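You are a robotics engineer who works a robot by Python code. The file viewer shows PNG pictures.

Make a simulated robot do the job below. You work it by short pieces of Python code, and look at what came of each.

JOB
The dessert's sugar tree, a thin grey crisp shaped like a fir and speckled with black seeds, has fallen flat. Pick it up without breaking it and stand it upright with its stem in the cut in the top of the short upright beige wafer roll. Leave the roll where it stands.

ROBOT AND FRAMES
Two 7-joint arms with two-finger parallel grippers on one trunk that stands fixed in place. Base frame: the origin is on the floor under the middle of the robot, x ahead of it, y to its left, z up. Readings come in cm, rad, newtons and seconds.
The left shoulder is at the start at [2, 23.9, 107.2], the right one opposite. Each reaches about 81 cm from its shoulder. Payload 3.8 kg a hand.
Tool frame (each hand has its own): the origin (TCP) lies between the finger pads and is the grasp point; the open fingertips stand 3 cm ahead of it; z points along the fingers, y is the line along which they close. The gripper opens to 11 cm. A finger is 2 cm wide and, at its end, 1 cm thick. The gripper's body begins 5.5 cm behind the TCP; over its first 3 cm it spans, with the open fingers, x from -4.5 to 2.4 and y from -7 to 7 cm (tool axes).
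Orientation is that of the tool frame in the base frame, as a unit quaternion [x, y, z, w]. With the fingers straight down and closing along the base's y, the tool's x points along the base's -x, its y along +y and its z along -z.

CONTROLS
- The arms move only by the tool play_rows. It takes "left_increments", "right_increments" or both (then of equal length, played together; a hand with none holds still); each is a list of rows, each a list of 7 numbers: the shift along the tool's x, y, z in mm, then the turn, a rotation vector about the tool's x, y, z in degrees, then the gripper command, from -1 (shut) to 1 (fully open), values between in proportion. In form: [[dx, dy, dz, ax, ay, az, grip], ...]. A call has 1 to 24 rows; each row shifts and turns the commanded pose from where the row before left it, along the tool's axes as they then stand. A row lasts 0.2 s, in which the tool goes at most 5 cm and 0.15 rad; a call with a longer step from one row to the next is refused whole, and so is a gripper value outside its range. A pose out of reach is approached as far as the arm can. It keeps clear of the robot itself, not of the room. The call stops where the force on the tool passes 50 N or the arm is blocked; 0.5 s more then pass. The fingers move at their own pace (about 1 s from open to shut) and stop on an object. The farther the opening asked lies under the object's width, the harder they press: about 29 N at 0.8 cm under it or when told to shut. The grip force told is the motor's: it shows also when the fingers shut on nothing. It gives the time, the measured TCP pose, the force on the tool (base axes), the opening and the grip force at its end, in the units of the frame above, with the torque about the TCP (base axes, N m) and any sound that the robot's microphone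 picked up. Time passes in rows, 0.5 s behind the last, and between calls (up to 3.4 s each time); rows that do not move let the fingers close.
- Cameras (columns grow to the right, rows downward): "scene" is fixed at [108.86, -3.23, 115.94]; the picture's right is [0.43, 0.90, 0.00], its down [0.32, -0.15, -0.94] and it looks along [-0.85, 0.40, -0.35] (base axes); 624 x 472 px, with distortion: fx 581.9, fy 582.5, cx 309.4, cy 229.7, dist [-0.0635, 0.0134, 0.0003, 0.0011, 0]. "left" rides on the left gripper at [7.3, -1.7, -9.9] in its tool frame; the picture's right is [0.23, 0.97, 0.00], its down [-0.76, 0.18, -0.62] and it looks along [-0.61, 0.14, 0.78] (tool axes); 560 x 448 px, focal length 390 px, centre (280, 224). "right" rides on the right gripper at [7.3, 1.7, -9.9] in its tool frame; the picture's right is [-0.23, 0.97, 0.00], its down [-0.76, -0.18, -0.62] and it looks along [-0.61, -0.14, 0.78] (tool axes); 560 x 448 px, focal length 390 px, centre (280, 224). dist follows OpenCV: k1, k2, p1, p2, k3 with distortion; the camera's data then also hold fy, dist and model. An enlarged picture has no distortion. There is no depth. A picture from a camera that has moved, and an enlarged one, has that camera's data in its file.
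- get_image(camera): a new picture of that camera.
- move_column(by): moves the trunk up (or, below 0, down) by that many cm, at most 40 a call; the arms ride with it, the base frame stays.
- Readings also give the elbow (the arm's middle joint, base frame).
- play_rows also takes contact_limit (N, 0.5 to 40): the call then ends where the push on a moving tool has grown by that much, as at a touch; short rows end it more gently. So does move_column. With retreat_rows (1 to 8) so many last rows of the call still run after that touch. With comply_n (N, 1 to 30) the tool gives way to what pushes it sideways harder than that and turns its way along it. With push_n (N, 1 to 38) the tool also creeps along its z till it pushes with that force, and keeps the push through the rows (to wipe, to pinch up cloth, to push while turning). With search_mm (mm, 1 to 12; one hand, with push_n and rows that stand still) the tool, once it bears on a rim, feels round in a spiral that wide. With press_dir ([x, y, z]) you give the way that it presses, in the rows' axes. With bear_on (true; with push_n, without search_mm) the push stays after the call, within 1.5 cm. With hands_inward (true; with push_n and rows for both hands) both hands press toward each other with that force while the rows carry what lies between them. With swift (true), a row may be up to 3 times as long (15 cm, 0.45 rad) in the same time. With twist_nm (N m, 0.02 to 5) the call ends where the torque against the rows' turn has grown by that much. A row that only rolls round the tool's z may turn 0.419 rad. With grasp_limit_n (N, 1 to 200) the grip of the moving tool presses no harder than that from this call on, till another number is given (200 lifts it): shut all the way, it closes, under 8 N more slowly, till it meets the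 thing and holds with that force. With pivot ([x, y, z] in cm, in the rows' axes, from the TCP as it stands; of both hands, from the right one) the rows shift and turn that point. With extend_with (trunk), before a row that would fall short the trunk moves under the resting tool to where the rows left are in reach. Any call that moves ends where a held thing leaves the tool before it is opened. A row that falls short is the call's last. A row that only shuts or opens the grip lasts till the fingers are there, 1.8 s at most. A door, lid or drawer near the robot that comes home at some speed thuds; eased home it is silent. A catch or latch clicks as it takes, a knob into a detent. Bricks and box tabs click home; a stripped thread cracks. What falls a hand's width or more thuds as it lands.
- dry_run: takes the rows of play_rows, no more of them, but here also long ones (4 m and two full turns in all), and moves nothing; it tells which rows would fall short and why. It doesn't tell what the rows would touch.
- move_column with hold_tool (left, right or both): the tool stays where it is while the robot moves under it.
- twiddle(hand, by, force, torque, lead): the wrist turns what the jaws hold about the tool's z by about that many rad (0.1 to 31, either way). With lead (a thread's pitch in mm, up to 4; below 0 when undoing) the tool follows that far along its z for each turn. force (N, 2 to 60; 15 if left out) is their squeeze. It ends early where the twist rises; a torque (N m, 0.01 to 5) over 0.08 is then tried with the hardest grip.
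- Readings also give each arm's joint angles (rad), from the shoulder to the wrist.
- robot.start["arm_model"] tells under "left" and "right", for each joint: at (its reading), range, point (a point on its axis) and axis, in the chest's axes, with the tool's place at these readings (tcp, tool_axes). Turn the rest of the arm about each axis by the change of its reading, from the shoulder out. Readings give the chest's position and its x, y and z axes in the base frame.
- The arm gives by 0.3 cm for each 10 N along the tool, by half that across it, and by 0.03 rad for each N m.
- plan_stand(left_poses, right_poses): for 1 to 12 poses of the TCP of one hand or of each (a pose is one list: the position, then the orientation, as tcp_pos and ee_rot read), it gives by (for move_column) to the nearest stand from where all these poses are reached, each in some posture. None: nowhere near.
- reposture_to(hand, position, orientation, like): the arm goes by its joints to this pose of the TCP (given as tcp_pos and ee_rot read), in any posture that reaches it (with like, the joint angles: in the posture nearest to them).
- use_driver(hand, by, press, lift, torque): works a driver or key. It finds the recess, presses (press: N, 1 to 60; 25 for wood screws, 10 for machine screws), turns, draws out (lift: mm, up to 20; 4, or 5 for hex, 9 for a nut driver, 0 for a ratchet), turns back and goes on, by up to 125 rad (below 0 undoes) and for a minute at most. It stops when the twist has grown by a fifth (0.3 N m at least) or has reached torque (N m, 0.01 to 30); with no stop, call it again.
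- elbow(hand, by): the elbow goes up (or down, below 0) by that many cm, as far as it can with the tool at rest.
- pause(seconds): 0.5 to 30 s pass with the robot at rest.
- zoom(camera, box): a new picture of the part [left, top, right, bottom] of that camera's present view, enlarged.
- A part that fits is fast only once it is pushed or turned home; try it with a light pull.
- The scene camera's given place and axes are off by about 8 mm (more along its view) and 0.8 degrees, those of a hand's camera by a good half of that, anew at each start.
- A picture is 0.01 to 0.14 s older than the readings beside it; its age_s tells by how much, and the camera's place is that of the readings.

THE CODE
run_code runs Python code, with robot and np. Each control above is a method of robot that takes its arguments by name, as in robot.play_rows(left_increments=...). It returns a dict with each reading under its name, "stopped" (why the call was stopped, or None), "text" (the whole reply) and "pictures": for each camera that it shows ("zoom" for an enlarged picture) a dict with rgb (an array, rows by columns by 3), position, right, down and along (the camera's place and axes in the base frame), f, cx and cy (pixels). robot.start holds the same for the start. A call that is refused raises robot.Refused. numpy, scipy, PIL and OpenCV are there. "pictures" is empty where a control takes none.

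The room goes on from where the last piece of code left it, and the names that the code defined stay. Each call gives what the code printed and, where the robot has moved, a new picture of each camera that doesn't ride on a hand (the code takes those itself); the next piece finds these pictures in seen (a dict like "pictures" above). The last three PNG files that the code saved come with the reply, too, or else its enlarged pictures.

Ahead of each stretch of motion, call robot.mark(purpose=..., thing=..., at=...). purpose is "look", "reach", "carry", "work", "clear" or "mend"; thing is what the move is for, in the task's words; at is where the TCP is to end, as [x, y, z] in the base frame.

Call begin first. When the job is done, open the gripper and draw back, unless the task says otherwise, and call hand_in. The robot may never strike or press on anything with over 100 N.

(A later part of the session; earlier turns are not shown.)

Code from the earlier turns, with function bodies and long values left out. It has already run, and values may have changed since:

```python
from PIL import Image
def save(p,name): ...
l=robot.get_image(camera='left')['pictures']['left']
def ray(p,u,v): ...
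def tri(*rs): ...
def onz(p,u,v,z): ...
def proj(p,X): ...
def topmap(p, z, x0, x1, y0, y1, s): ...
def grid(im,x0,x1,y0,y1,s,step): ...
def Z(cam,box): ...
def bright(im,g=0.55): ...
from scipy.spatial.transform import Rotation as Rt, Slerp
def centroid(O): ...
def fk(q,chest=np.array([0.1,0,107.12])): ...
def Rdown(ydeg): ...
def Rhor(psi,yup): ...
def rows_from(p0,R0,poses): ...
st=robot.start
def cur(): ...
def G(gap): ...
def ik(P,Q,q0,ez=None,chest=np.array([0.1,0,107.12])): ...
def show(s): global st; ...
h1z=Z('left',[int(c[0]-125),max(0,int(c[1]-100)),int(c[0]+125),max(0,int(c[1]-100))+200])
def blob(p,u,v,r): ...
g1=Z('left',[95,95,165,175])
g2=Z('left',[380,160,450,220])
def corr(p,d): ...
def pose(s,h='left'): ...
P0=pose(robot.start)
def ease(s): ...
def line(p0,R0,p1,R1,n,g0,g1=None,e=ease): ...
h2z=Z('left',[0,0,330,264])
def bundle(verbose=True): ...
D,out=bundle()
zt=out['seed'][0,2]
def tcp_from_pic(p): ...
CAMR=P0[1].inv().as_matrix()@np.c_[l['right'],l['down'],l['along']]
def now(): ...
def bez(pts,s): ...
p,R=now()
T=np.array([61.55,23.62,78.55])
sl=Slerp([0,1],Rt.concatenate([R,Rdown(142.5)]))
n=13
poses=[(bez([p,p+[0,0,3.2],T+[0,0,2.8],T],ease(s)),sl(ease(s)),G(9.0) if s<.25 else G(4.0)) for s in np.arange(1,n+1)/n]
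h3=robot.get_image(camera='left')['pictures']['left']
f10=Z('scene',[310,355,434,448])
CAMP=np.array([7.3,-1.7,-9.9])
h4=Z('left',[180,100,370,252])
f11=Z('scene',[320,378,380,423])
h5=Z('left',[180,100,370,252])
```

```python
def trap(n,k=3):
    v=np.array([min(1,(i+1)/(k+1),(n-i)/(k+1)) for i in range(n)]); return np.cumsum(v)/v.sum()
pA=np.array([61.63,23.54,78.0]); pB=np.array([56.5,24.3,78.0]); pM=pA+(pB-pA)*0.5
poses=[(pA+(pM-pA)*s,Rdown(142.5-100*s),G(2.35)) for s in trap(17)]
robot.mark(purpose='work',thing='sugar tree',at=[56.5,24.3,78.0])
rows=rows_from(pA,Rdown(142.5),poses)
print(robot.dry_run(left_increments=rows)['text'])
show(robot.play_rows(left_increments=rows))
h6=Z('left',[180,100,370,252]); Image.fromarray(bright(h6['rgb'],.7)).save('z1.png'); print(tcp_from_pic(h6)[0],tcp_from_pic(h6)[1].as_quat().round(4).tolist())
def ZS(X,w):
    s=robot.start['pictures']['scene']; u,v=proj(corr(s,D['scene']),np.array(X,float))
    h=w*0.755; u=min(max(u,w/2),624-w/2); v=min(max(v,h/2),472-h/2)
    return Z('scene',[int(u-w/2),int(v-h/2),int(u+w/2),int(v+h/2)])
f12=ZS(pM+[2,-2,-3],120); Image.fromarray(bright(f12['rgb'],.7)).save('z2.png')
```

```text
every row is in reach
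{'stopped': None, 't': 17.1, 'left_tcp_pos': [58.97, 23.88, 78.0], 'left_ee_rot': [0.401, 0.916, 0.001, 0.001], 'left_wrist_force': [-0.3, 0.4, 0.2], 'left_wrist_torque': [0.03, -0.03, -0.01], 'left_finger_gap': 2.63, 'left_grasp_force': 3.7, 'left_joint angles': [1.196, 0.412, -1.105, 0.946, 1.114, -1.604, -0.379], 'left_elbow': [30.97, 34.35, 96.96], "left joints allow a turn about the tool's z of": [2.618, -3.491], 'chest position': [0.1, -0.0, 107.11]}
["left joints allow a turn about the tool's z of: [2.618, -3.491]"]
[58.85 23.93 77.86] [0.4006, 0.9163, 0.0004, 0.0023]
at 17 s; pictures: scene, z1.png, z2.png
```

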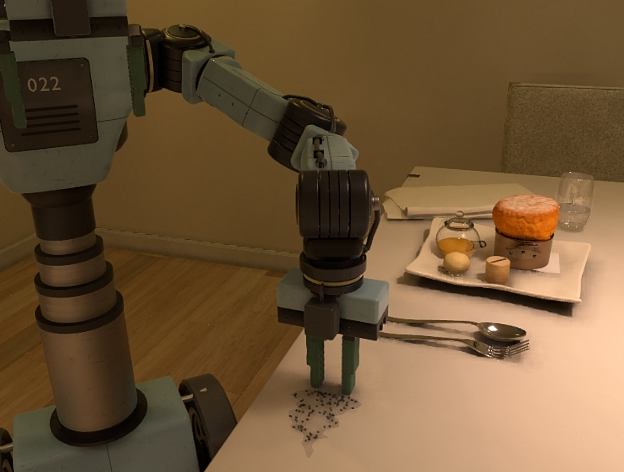

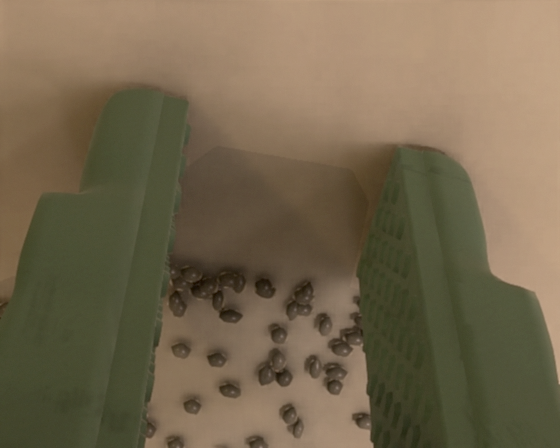

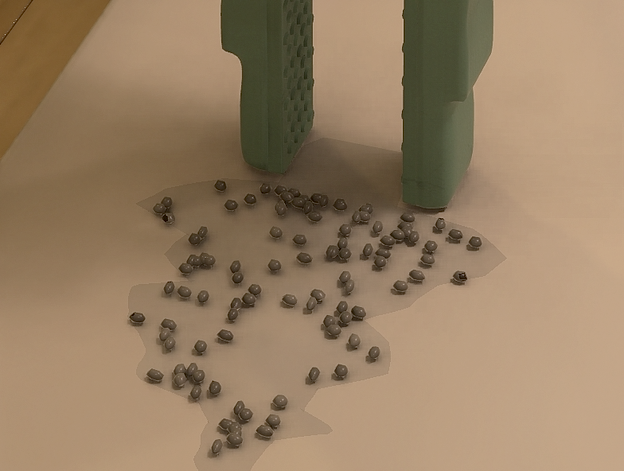

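```python
pM2=np.array([58.95,23.9,78.0])
poses=[(pM2+(pB-pM2)*s,Rdown(42.5-108*s),G(2.35)) for s in trap(18)]
show(robot.play_rows(left_increments=rows_from(pM2,Rdown(42.5),poses)))
h7=robot.get_image(camera='left')['pictures']['left']; Image.fromarray(bright(h7['rgb'],.7)).save('z1.png'); print(tcp_from_pic(h7)[0],tcp_from_pic(h7)[1].as_quat().round(4).tolist())
f13=ZS([52,21,75],130); Image.fromarray(bright(f13['rgb'],.7)).save('z2.png')
B=(43,61,13,31,40)
Image.fromarray(np.hstack([grid(bright(topmap(corr(h7,D['left']),zt,*B),.7),*B,1),grid(bright(topmap(corr(f13,D['scene']),zt,*B),.7),*B,1)])).save('z3.png')
```

```text
{'stopped': None, 't': 21.0, 'left_tcp_pos': [56.61, 24.15, 78.02], 'left_ee_rot': [0.977, 0.214, 0.0, 0.001], 'left_wrist_force': [0.1, -1.8, 2.9], 'left_wrist_torque': [0.01, -0.01, 0.01], 'left_finger_gap': 2.6, 'left_grasp_force': 3.3, 'left_joint angles': [1.222, 0.522, -1.248, 1.124, 1.239, -1.564, -2.155], 'left_elbow': [29.85, 37.71, 98.28], "left joints allow a turn about the tool's z of": [0.873, -6.109], 'chest position': [0.08, -0.02, 107.15]}
["left joints allow a turn about the tool's z of: [0.873, -6.109]"]
[56.68 24.04 78.  ] [0.9768, 0.2142, -0.0012, 0.0016]
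at 21 s; pictures: scene, z1.png, z2.png, z3.png
```

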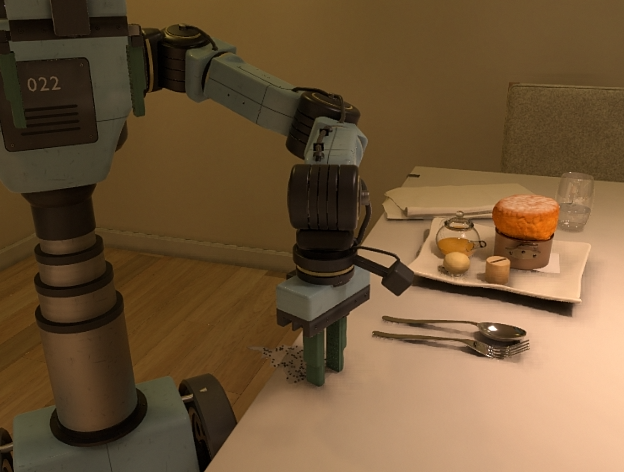

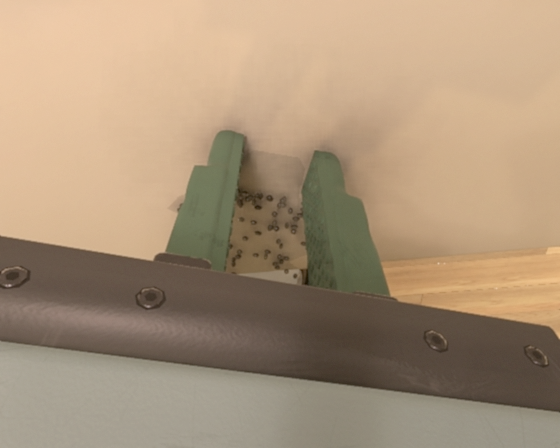

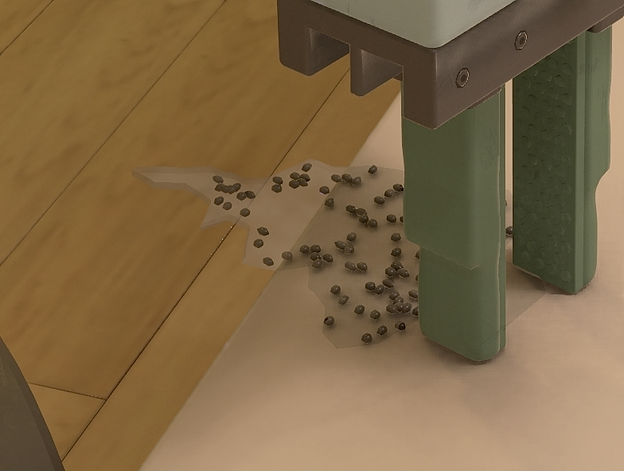

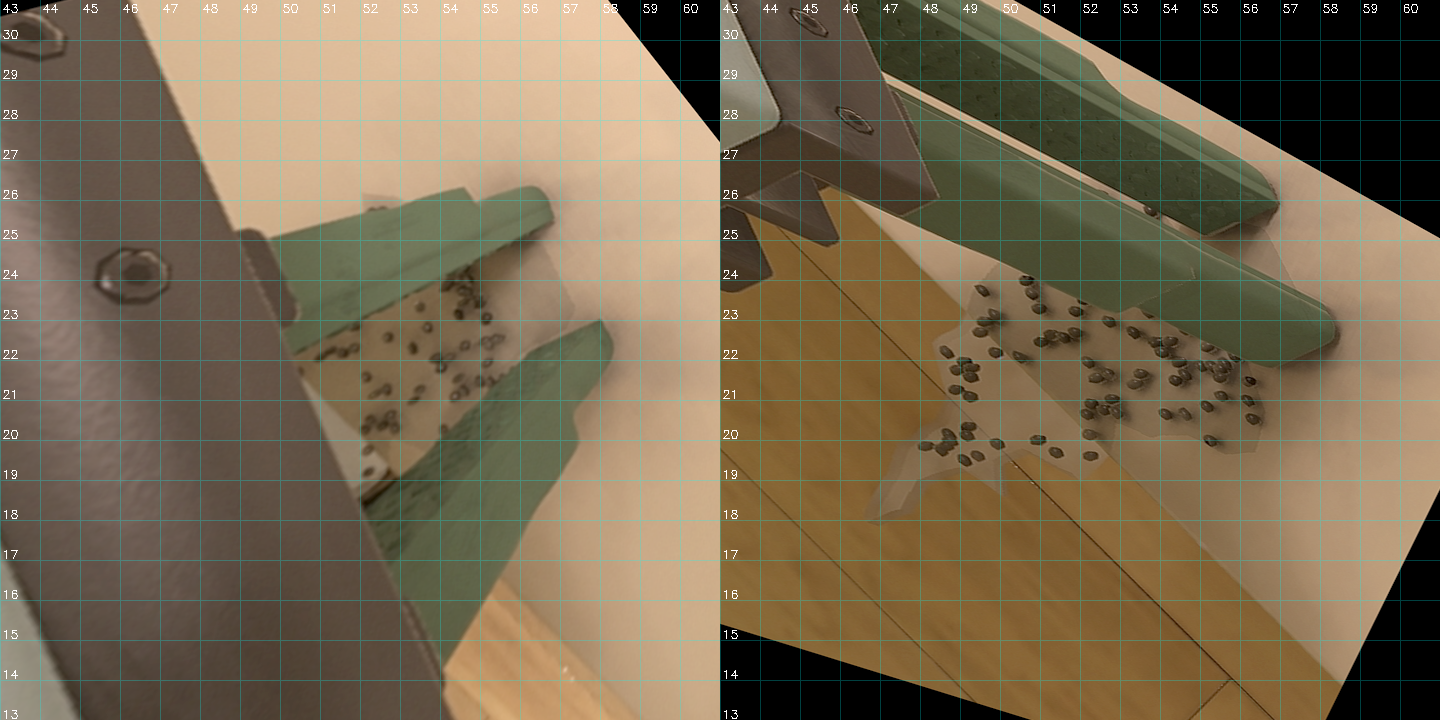

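```python
psi=24.7; dz_=np.array([np.cos(np.radians(psi)),np.sin(np.radians(psi)),0])
PIN=np.array([47.25,19.27,75.1]); PRE=PIN-6.0*dz_
p=np.array([56.55,24.22,77.95]);R=Rdown(-65.4)
sl=Slerp([0,1],Rt.concatenate([R,Rhor(psi,1)]))
def path(s):
    return bez([p,p+[0,0,13],[42,19,92],PRE-4*dz_+[0,0,5],PRE],s),sl(ease(np.clip((s-0.06)/0.9,0,1)))
hp=np.array([[x,y,z] for x in(-1,1) for y in(-3,3) for z in(3,)]+[[x,y,z] for x in(-4.5,2.4) for y in(-7,7) for z in(-5.5,-12)]+[[9,-1.7,-8.5]])
q=np.array(st['left_joint angles'])
for s in np.linspace(0,1,15):
    P,Q=path(s); W=P+Q.apply(hp); q,e,pts=ik(P,Q,q)
    over=W[W[:,0]+W[:,1]>63.5]
    print(round(s,2),P,'low over table/tree',over[:,2].min().round(1) if len(over) else None,q,round(e,2),'elbow',pts[3],'wrist',pts[5])
poses=[(*path(s),G(3)) for s in np.linspace(0,1,15)[1:]]+[(PIN,Rhor(psi,1),0),(PIN+[-1,0,8],Rhor(psi,1),0),([47,40,96],Rdown(0),0),([47.9,58,92],Rdown(0),0),([47.9,58,88],Rdown(0),0)]
print(robot.dry_run(left_increments=rows_from(p,R,poses))['text'])
```

```text
0.0 [56.55 24.22 77.95] low over table/tree 75.0 [ 1.22  0.53 -1.25  1.14  1.24 -1.57 -2.15] 0.0 elbow [29.89 37.73 97.97] wrist [56.55 24.22 96.95]
0.07 [56.14 24.07 81.3 ] low over table/tree 78.3 [ 1.26  0.55 -1.23  1.2   1.26 -1.63 -2.12] 0.0 elbow [29.93 38.46 99.29] wrist [ 56.13  24.07 100.3 ]
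0.14 [55.05 23.66 83.91] low over table/tree 80.8 [ 1.28  0.61 -1.21  1.33  1.28 -1.66 -2.02] 0.0 elbow [29.27 39.97 99.96] wrist [ 54.32  23.91 102.9 ]
0.21 [53.48 23.03 85.81] low over table/tree 82.4 [ 1.26  0.68 -1.17  1.52  1.26 -1.63 -1.86] 0.0 elbow [27.89 42.11 99.98] wrist [ 51.07  23.8  104.64]
0.29 [51.59 22.26 87.  ] low over table/tree 83.3 [ 1.21  0.77 -1.13  1.73  1.19 -1.57 -1.65] 0.0 elbow [26.02 44.33 99.51] wrist [ 46.72  23.55 105.32]
0.36 [49.55 21.38 87.53] low over table/tree 83.5 [ 1.14  0.84 -1.1   1.95  1.04 -1.5  -1.41] 0.0 elbow [23.95 46.2  98.6 ] wrist [ 41.72  22.95 104.77]
0.43 [47.51 20.45 87.45] low over table/tree 83.2 [ 1.04  0.89 -1.09  2.15  0.8  -1.45 -1.13] 0.0 elbow [22.04 47.33 97.09] wrist [ 36.56  21.84 102.92]
0.5 [45.58 19.51 86.83] low over table/tree 82.5 [ 0.92  0.89 -1.1   2.3   0.47 -1.47 -0.86] 0.0 elbow [20.58 47.38 94.7 ] wrist [31.78 20.14 99.88]
0.57 [43.86 18.63 85.73] low over table/tree 81.5 [ 0.79  0.85 -1.16  2.38  0.09 -1.55 -0.64] 0.0 elbow [19.47 46.29 91.48] wrist [27.85 17.93 95.93]
0.64 [42.45 17.83 84.25] low over table/tree 80.7 [ 0.67  0.77 -1.25  2.37 -0.29 -1.63 -0.46] 0.0 elbow [18.42 44.38 88.11] wrist [25.06 15.42 91.51]
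0.71 [41.42 17.17 82.48] low over table/tree None [ 0.59  0.69 -1.33  2.28 -0.6  -1.7  -0.31] 0.0 elbow [17.49 42.18 85.29] wrist [23.47 12.93 87.04]
0.79 [40.81 16.69 80.55] low over table/tree None [ 0.53  0.61 -1.38  2.16 -0.82 -1.75 -0.16] 0.0 elbow [16.8  40.05 83.23] wrist [22.91 10.78 82.92]
0.86 [40.66 16.44 78.58] low over table/tree None [ 0.5   0.55 -1.4   2.03 -0.95 -1.78 -0.03] 0.0 elbow [16.34 38.29 81.87] wrist [23.09  9.26 79.43]
0.93 [40.99 16.45 76.71] low over table/tree None [ 0.48  0.51 -1.41  1.93 -1.   -1.79  0.06] 0.0 elbow [16.1  37.19 81.14] wrist [23.7   8.59 76.8 ]
1.0 [41.8  16.76 75.1 ] low over table/tree None [ 0.47  0.5  -1.4   1.86 -1.   -1.76  0.11] 0.0 elbow [16.06 36.9  80.97] wrist [24.54  8.83 75.1 ]
every row is in reach
at 21 s; pictures: scene
```

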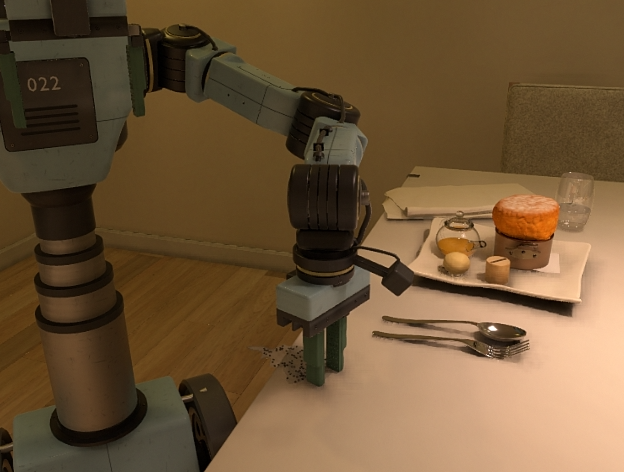

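```python
robot.mark(purpose='clear',thing='sugar tree',at=list(map(float,path(0.42)[0])))
poses=[(p+[0,0,0.04*i],R,G(3.8)) for i in (1,2,3,4)]
for s in 0.42*trap(12):
    P,Q=path(s); poses.append((P+[0,0,0.16*(1-s/0.42)],Q,G(3.8) if P[2]<81 else G(0.06)))
show(robot.play_rows(left_increments=rows_from(p,R,poses),grasp_limit_n=6))
f14=ZS([52,21,75],110); Image.fromarray(bright(f14['rgb'],.7)).save('z2.png')
h8=robot.get_image(camera='left')['pictures']['left']; Image.fromarray(bright(h8['rgb'],.7)).save('z1.png'); st8=st
```

```text
{'stopped': None, 't': 24.9, 'left_tcp_pos': [47.75, 20.55, 87.44], 'left_ee_rot': [0.867, 0.402, 0.247, 0.159], 'left_wrist_force': [0.1, -0.8, -0.7], 'left_wrist_torque': [0.03, -0.02, -0.01], 'left_finger_gap': 0.01, 'left_grasp_force': 5.9, 'left_joint angles': [1.098, 0.895, -1.138, 2.121, 0.85, -1.433, -1.147], 'left_elbow': [22.43, 47.46, 98.11], "left joints allow a turn about the tool's z of": [2.094, -5.411], 'chest position': [0.11, -0.02, 107.1]}
["left joints allow a turn about the tool's z of: [2.094, -5.411]"]
at 25 s; pictures: scene, z2.png, z1.png
```

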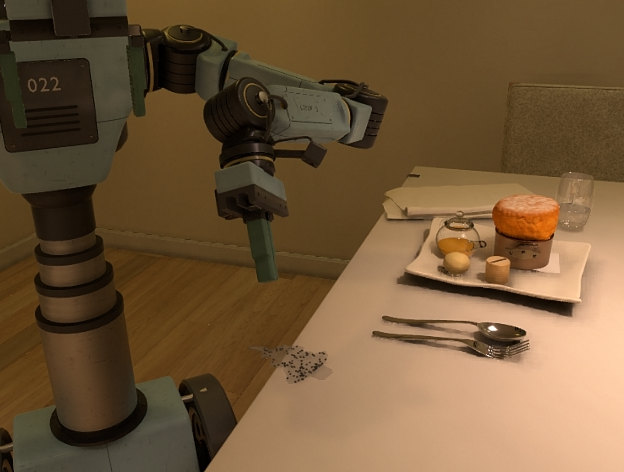

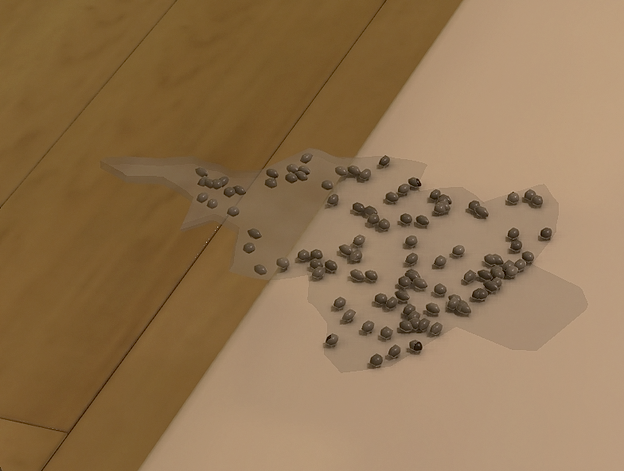

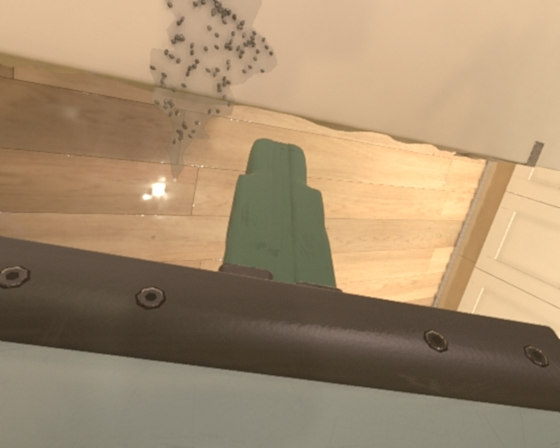

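```python
f15=Z('scene',[246,338,286,368]); im=f15['rgb'].astype(float); im=np.clip((im-np.percentile(im,2,axis=(0,1)))/(np.percentile(im,97,axis=(0,1))-np.percentile(im,2,axis=(0,1))),0,1)
Image.fromarray((im*255).astype(np.uint8)).resize((1248,942),Image.BICUBIC).save('z1.png'); print(f15['f'])
h8z=Z('left',[100,0,330,184]); save(h8z,'z2.png')
B=(44,59,15,30,48)
Image.fromarray(np.hstack([grid(bright(topmap(corr(h8z,D['left']),zt,*B),.7),*B,1),grid(bright(topmap(corr(f14,D['scene']),zt,*B),.7),*B,1)])).save('z3.png')
```

```text
8757.8
at 25 s; pictures: z1.png, z2.png, z3.png
```

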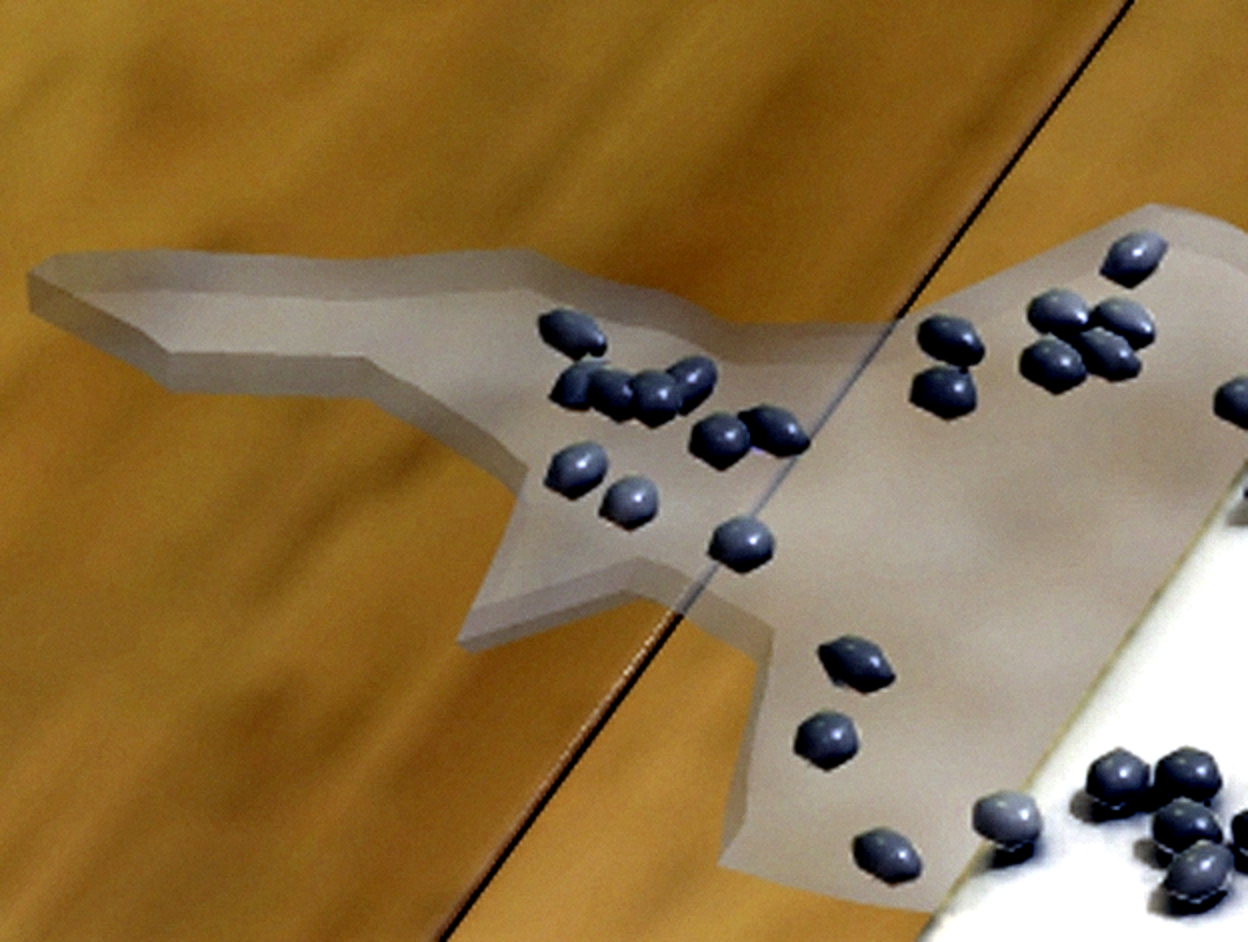

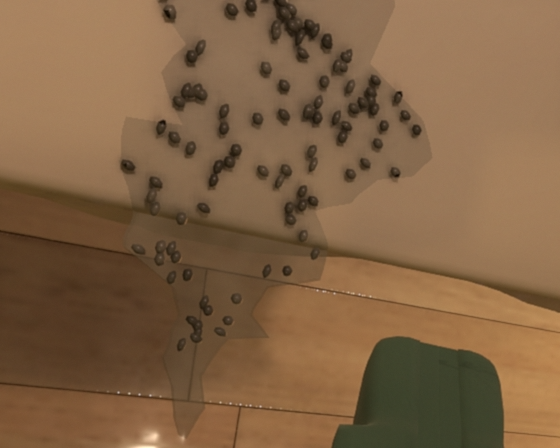

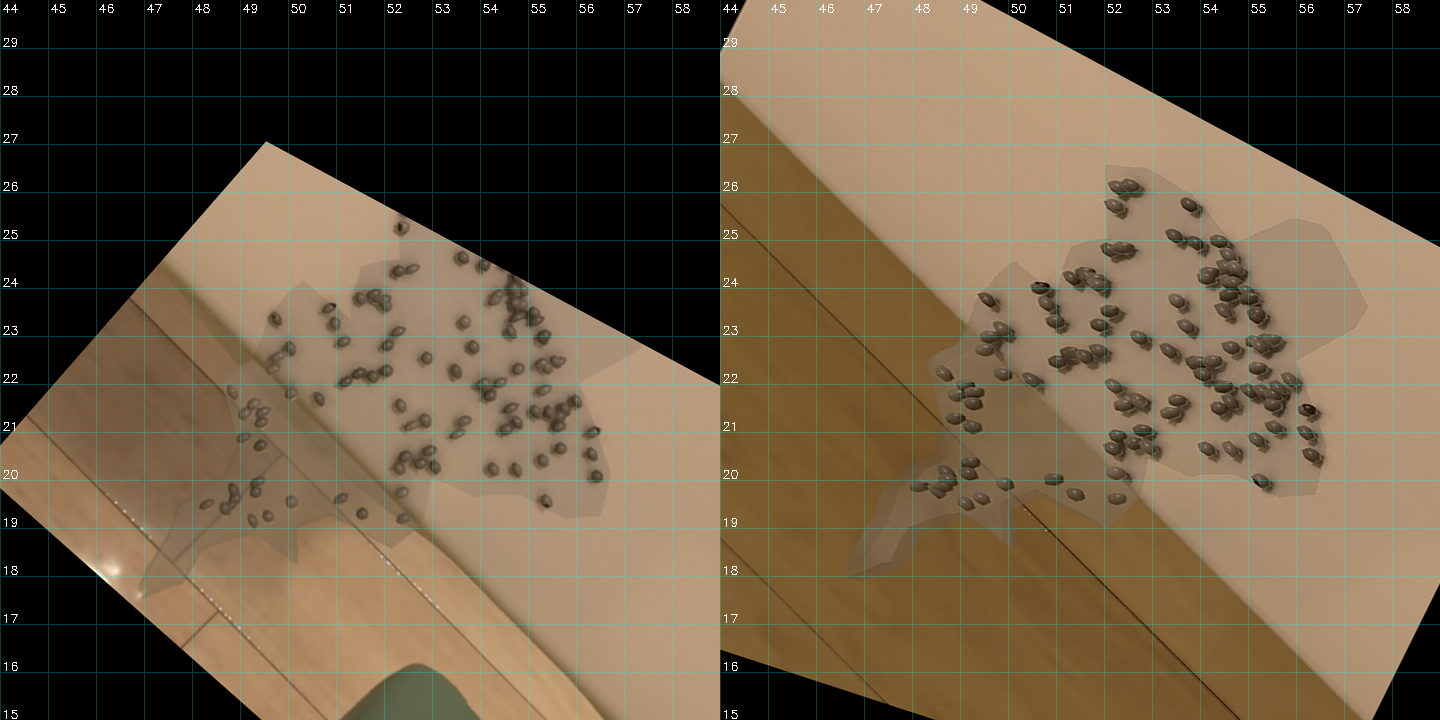

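```python
robot.mark(purpose='reach',thing='sugar tree',at=list(map(float,PIN)))
poses=[(*path(0.42+0.58*s),G(0.125)) for s in trap(15)]
rows=rows_from(*path(0.42),poses); print(np.abs(np.array(rows)).max(0), np.linalg.norm(np.array(rows)[:,3:6],axis=1).max())
show(robot.play_rows(left_increments=rows))
f16=ZS([47,19,75],130); Image.fromarray(bright(f16['rgb'],.7)).save('z2.png')
h9=robot.get_image(camera='left')['pictures']['left']; Image.fromarray(bright(h9['rgb'],.7)).save('z1.png'); st9=st; print(tcp_from_pic(h9)[0],tcp_from_pic(h9)[1].as_matrix().round(3).tolist())
```

```text
[12.04 13.29  3.69  5.57  5.58  5.58  0.98] 9.659898602815767
Traceback (most recent call last):
  File "code24", line 4, in <module>
    show(robot.play_rows(left_increments=rows))
         ~~~~~~~~~~~~~~~^^^^^^^^^^^^^^^^^^^^^^
Refused: row 4 steps farther than a row can; nothing moved
at 25 s; pictures: scene
```

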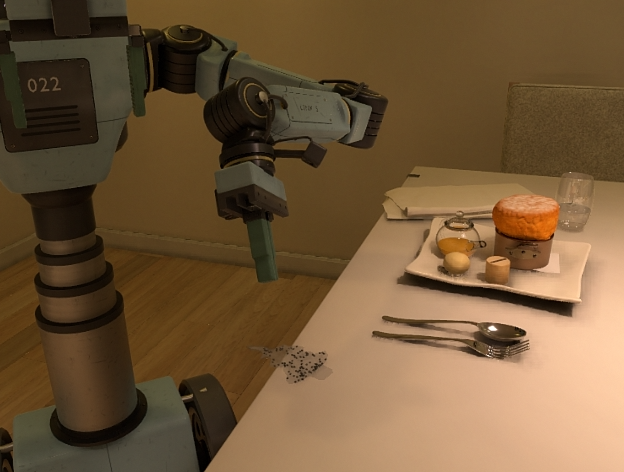

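```python
poses=[(*path(0.42+0.58*s),G(0.125)) for s in trap(18)]
rows=rows_from(*path(0.42),poses); print(np.linalg.norm(np.array(rows)[:,3:6],axis=1).max())
show(robot.play_rows(left_increments=rows))
f16=ZS([47,19,75],130); Image.fromarray(bright(f16['rgb'],.7)).save('z2.png')
h9=robot.get_image(camera='left')['pictures']['left']; Image.fromarray(bright(h9['rgb'],.7)).save('z1.png'); st9=st; print(tcp_from_pic(h9)[0],tcp_from_pic(h9)[1].as_matrix().round(3).tolist())
```

```text
7.726164512964797
{'stopped': None, 't': 28.8, 'left_tcp_pos': [41.8, 16.65, 75.03], 'left_ee_rot': [0.382, 0.597, 0.594, 0.382], 'left_wrist_force': [0.1, 0.6, -1.3], 'left_wrist_torque': [0.01, 0.0, 0.01], 'left_finger_gap': 0.01, 'left_grasp_force': 5.9, 'left_joint angles': [0.415, 0.49, -1.33, 1.85, -1.037, -1.707, 0.091], 'left_elbow': [14.56, 36.38, 80.11], "left joints allow a turn about the tool's z of": [3.316, -2.967], 'chest position': [-0.03, -0.11, 107.19]}
["left joints allow a turn about the tool's z of: [3.316, -2.967]"]
[41.86 16.65 74.89] [[-0.416, 0.001, 0.909], [0.909, 0.003, 0.416], [-0.003, 1.0, -0.002]]
at 29 s; pictures: scene, z2.png, z1.png
```

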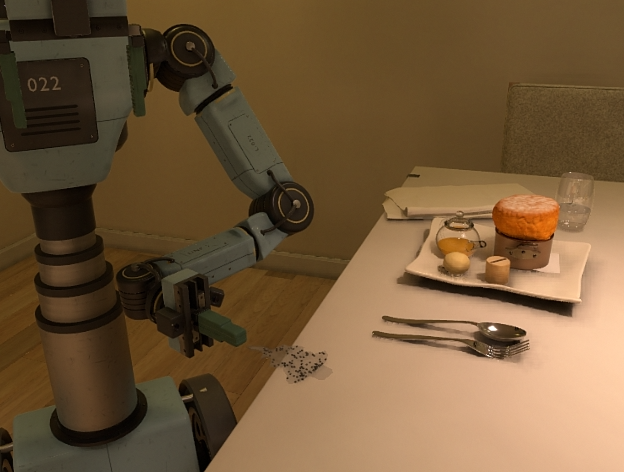

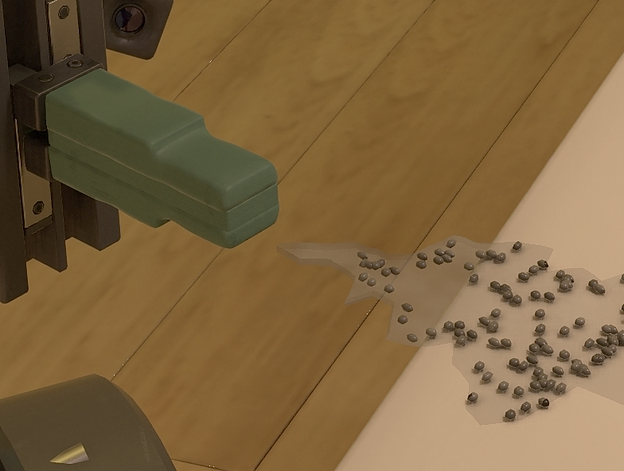

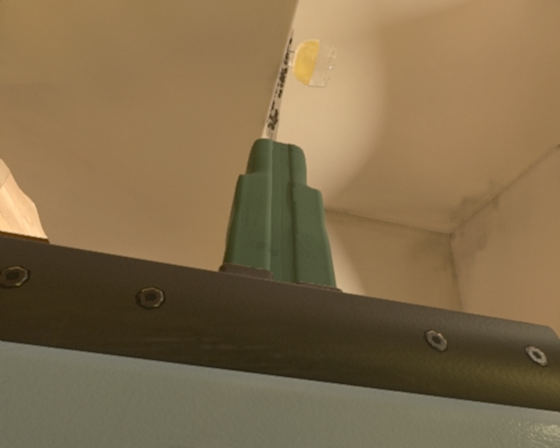

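```python
h9z=Z('left',[200,20,380,164]); Image.fromarray(bright(h9z['rgb'],.8)).save('z1.png')
f17=ZS([46,18,75],64); Image.fromarray(bright(f17['rgb'],.6)).save('z2.png')
show(robot.play_rows(left_increments=[[0,0,0,0,0,0,G(0.45)]]))
```

```text
{'stopped': None, 't': 29.4, 'left_tcp_pos': [41.8, 16.66, 75.02], 'left_ee_rot': [0.382, 0.597, 0.594, 0.381], 'left_wrist_force': [-0.1, -0.9, 0.0], 'left_mean force': [0.25, -0.13, 0.05], 'left_wrist_torque': [-0.01, 0.0, 0.01], 'left_finger_gap': 0.43, 'left_grasp_force': 0.1, 'left_joint angles': [0.415, 0.492, -1.33, 1.85, -1.037, -1.707, 0.093], 'left_elbow': [14.56, 36.38, 80.11], "left joints allow a turn about the tool's z of": [3.316, -2.967], 'chest position': [-0.03, -0.11, 107.19]}
["left joints allow a turn about the tool's z of: [3.316, -2.967]"]
at 29 s; pictures: scene, z1.png, z2.png
```

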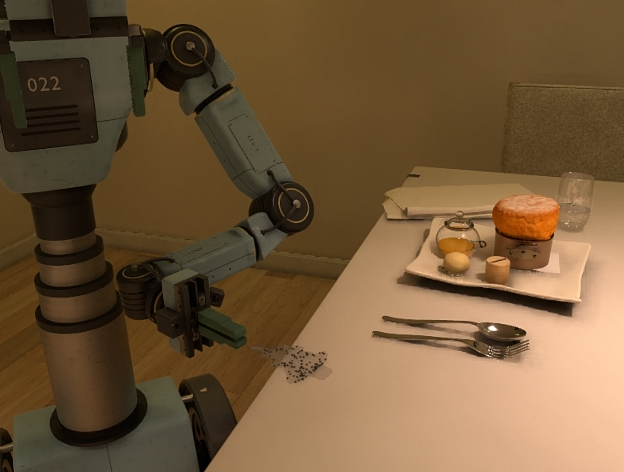

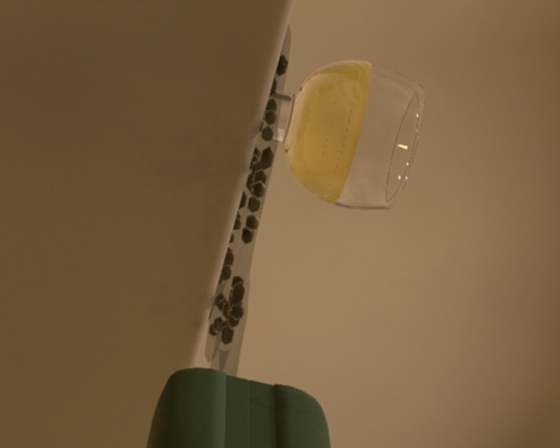

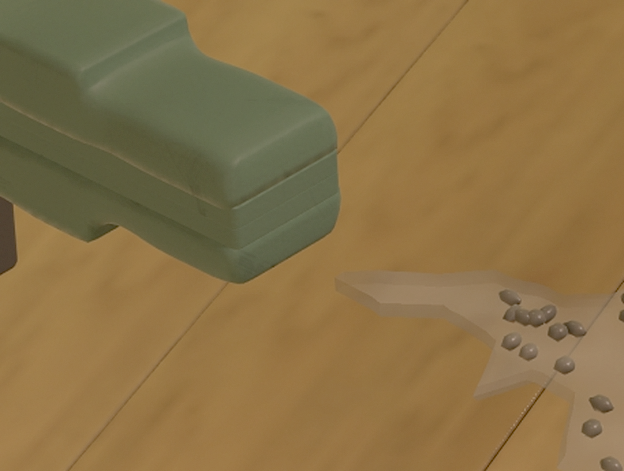

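```python
h9y=Z('left',[230,100,330,180]); Image.fromarray(bright(h9y['rgb'],.7)).save('z1.png')
show(robot.play_rows(left_increments=[[0,0,0,0,0,0,G(0.13)]]))
```

```text
{'stopped': None, 't': 30.0, 'left_tcp_pos': [41.81, 16.66, 75.02], 'left_ee_rot': [0.382, 0.597, 0.594, 0.381], 'left_wrist_force': [-0.4, 0.4, -0.6], 'left_mean force': [0.14, -0.27, 0.04], 'left_wrist_torque': [0.02, 0.0, 0.02], 'left_finger_gap': 0.0, 'left_grasp_force': 17.4, 'left_joint angles': [0.415, 0.492, -1.33, 1.85, -1.037, -1.707, 0.091], 'left_elbow': [14.56, 36.38, 80.11], "left joints allow a turn about the tool's z of": [3.316, -2.967], 'chest position': [-0.03, -0.11, 107.19]}
["left joints allow a turn about the tool's z of: [3.316, -2.967]"]
at 30 s; pictures: scene, z1.png
```

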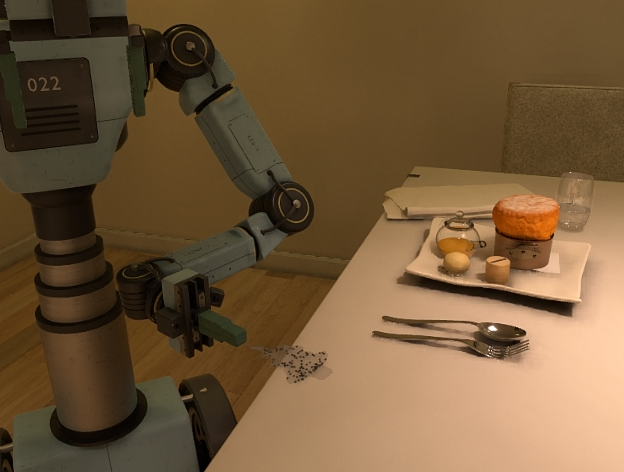

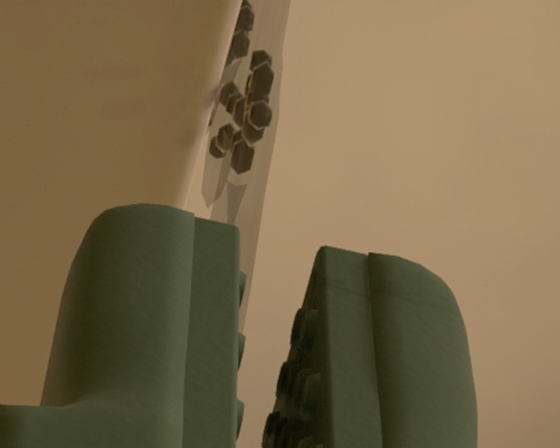

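```python
show(robot.play_rows(left_increments=[[0,0,0,0,0,0,G(0.35)]]*4))
h9x=Z('left',[230,100,330,180]); Image.fromarray(bright(h9x['rgb'],.7)).save('z1.png')
# tree height relative to the fingers
P9=pose(st)
cl=corr(h9y,D['left']); cs=corr(f17,D['scene'])
print('finger seam corner', tri(ray(cl,280,236),ray(cs,338,172)), P9[0]+P9[1].apply([1,0,3.1]))
print('seed', tri(ray(cl,243,157),ray(cs,511,341)),tri(ray(cl,243,157),ray(cs,510,298)),tri(ray(cl,218,145),ray(cs,528,352)))
print('spur', tri(ray(cl,206,205),ray(cs,476,399)))
for z in (74.8,74.9,75.0,75.1,75.2):
    print(z,[proj(cl,onz(cs,u,v,z)).round(0).tolist() for u,v in ((511,341),(510,298),(528,352),(565,365),(476,399),(381,315),(335,290))])
```

```text
{'stopped': None, 't': 31.2, 'left_tcp_pos': [41.81, 16.66, 75.02], 'left_ee_rot': [0.382, 0.597, 0.594, 0.381], 'left_wrist_force': [-0.7, 0.3, 0.8], 'left_mean force': [0.0, 0.18, 0.3], 'left_wrist_torque': [0.0, 0.01, -0.03], 'left_finger_gap': 0.39, 'left_grasp_force': 0.1, 'left_joint angles': [0.415, 0.492, -1.33, 1.85, -1.037, -1.707, 0.093], 'left_elbow': [14.56, 36.38, 80.11], "left joints allow a turn about the tool's z of": [3.316, -2.967], 'chest position': [-0.03, -0.11, 107.19]}
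["left joints allow a turn about the tool's z of: [3.316, -2.967]"]
finger seam corner (array([44.56, 18.77, 74.99]), [0.04, 0.04]) [44.21 18.86 75.01]
seed (array([49.61, 19.29, 75.08]), [0.07, 0.07]) (array([48.86, 19.43, 75.11]), [0.24, 0.24]) (array([49.72, 19.41, 74.89]), [0.14, 0.14])
spur (array([50.17, 18.69, 74.82]), [0.06, 0.06])
74.8 [[227.0, 119.0], [245.0, 75.0], [226.0, 108.0], [229.0, 73.0], [198.0, 216.0], [207.0, 276.0], [206.0, 324.0]]
74.9 [[235.0, 128.0], [254.0, 85.0], [234.0, 116.0], [237.0, 82.0], [206.0, 223.0], [216.0, 283.0], [215.0, 331.0]]
75.0 [[244.0, 136.0], [262.0, 94.0], [243.0, 125.0], [245.0, 91.0], [215.0, 230.0], [225.0, 290.0], [225.0, 338.0]]
75.1 [[252.0, 145.0], [271.0, 103.0], [251.0, 133.0], [253.0, 99.0], [223.0, 237.0], [234.0, 297.0], [234.0, 345.0]]
75.2 [[260.0, 153.0], [279.0, 113.0], [259.0, 142.0], [261.0, 108.0], [231.0, 244.0], [243.0, 304.0], [243.0, 351.0]]
at 31 s; pictures: scene, z1.png
```

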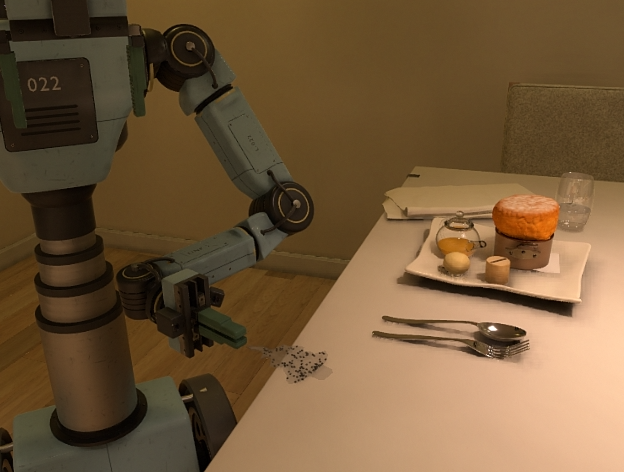

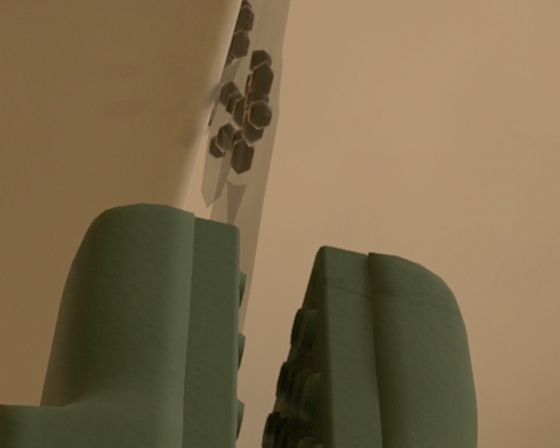

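```python
def edge_x(p,row,c0,c1):
    g=p['rgb'][row-2:row+3,c0:c1,0].astype(float).mean(0); d=abs(np.diff(g)); k=d.argmax(); w=d[max(k-2,0):k+3]; return c0+(np.arange(max(k-2,0),max(k-2,0)+len(w))*w).sum()/w.sum()
for p_ in (h9y,h9x): print(edge_x(p_,330,30,90),edge_x(p_,380,440,500),p_['age_s'])
h9w=Z('left',[230,100,330,180]); print(edge_x(h9w,330,30,130),edge_x(h9w,380,400,500))
def toolcam(p):
    q=dict(p); q['position']=CAMP; q['right'],q['down'],q['along']=CAMR.T; return corr(q,D['left'])
for nm,p_,a_,b_ in (('4.0',h4,(110,82),(477,163)),('2.63',h5,(162,93),(429,152)),('0.45',h9y,(194,213),(369,254)),('shut',h9z,(226,374),(274,385))):
    A_=onz(toolcam(p_),*a_,3.15);B_=onz(toolcam(p_),*b_,3.15);print(nm,A_,B_,(B_-A_)[1])
A_=onz(toolcam(g1),221,65,3.15);B_=onz(toolcam(g2),337,98,3.15);print(A_,B_,(B_-A_)[1])
```

```text
53.8739837398374 472.7075208913649 0.035
53.87007874015748 472.72375690607737 0.038
53.88803088803088 472.71505376344084
4.0 [ 0.86 -2.3   3.15] [0.84 2.55 3.15] 4.8428720382121675
2.63 [ 0.87 -1.64  3.15] [0.85 1.88 3.15] 3.5234322886178058
0.45 [ 0.86 -0.52  3.15] [0.84 0.7  3.15] 1.2194387365800445
shut [ 0.85 -0.21  3.15] [0.84 0.4  3.15] 0.6016147802466985
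[ 0.86 -5.78  3.15] [0.83 5.97 3.15] 11.74667871338232
at 31 s; pictures: 093_zoom.png
```

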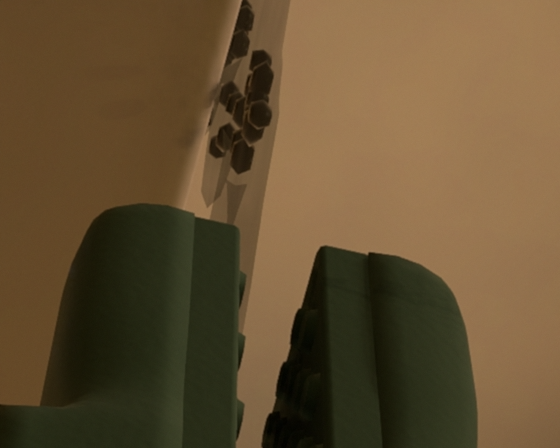

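```python
robot.mark(purpose='look',thing='finger opening for the thin sugar tree',at=list(map(float,PRE)))
show(robot.play_rows(left_increments=[[0,0,0,0,0,0,G(g)] for g in (0.85,0.85,0.25,0.25,0.25,0.25)],grasp_limit_n=200))
h9v=Z('left',[230,100,330,180]); Image.fromarray(bright(h9v['rgb'],.7)).save('z1.png'); print(edge_x(h9v,330,30,130),edge_x(h9v,380,400,500))
```

```text
{'stopped': None, 't': 33.2, 'left_tcp_pos': [41.81, 16.66, 75.02], 'left_ee_rot': [0.382, 0.597, 0.594, 0.381], 'left_wrist_force': [0.0, -0.6, 1.5], 'left_mean force': [-0.07, -0.17, 0.07], 'left_wrist_torque': [0.01, -0.01, 0.0], 'left_finger_gap': 0.21, 'left_grasp_force': 0.0, 'left_joint angles': [0.415, 0.492, -1.33, 1.85, -1.037, -1.707, 0.093], 'left_elbow': [14.56, 36.38, 80.11], "left joints allow a turn about the tool's z of": [3.316, -2.967], 'chest position': [-0.03, -0.11, 107.19]}
["left joints allow a turn about the tool's z of: [3.316, -2.967]"]
68.71923076923076 458.8825136612022
at 33 s; pictures: scene, z1.png
```

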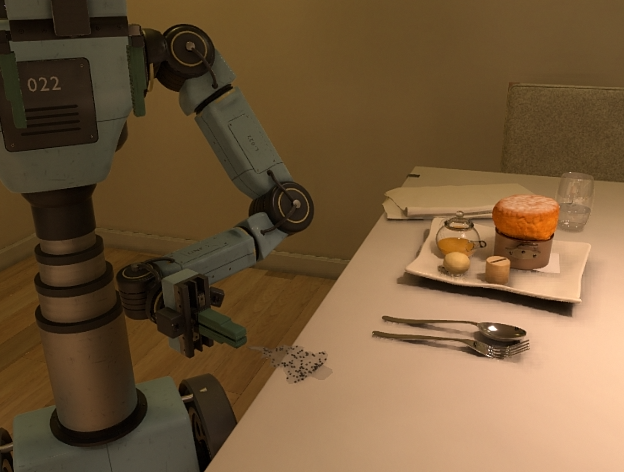

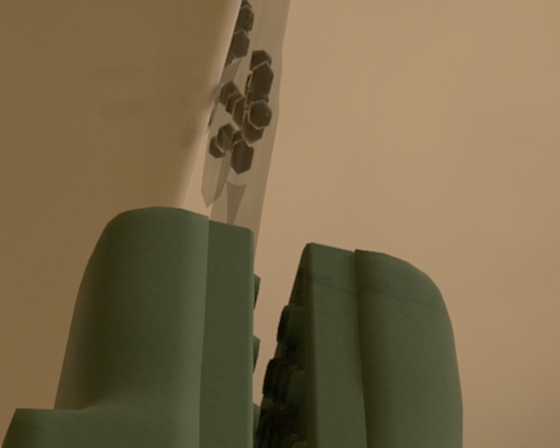

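```python
show(robot.play_rows(left_increments=[[0,0,0,0,0,0,G(g)] for g in (0.62,0.16,0.16,0.16)]))
h9u=Z('left',[230,100,330,180]); Image.fromarray(bright(h9u['rgb'],.7)).save('z1.png'); print(edge_x(h9u,330,30,130),edge_x(h9u,380,400,500))
```

```text
{'stopped': None, 't': 34.6, 'left_tcp_pos': [41.81, 16.66, 75.02], 'left_ee_rot': [0.382, 0.597, 0.594, 0.381], 'left_wrist_force': [0.3, -1.1, -0.5], 'left_mean force': [-0.01, 0.01, 0.06], 'left_wrist_torque': [0.0, 0.0, -0.05], 'left_finger_gap': 0.02, 'left_grasp_force': 21.8, 'left_joint angles': [0.415, 0.492, -1.33, 1.85, -1.037, -1.707, 0.091], 'left_elbow': [14.56, 36.38, 80.11], "left joints allow a turn about the tool's z of": [3.316, -2.967], 'chest position': [-0.03, -0.11, 107.19]}
["left joints allow a turn about the tool's z of: [3.316, -2.967]"]
101.14901960784313 428.09470752089135
at 35 s; pictures: scene, z1.png
```

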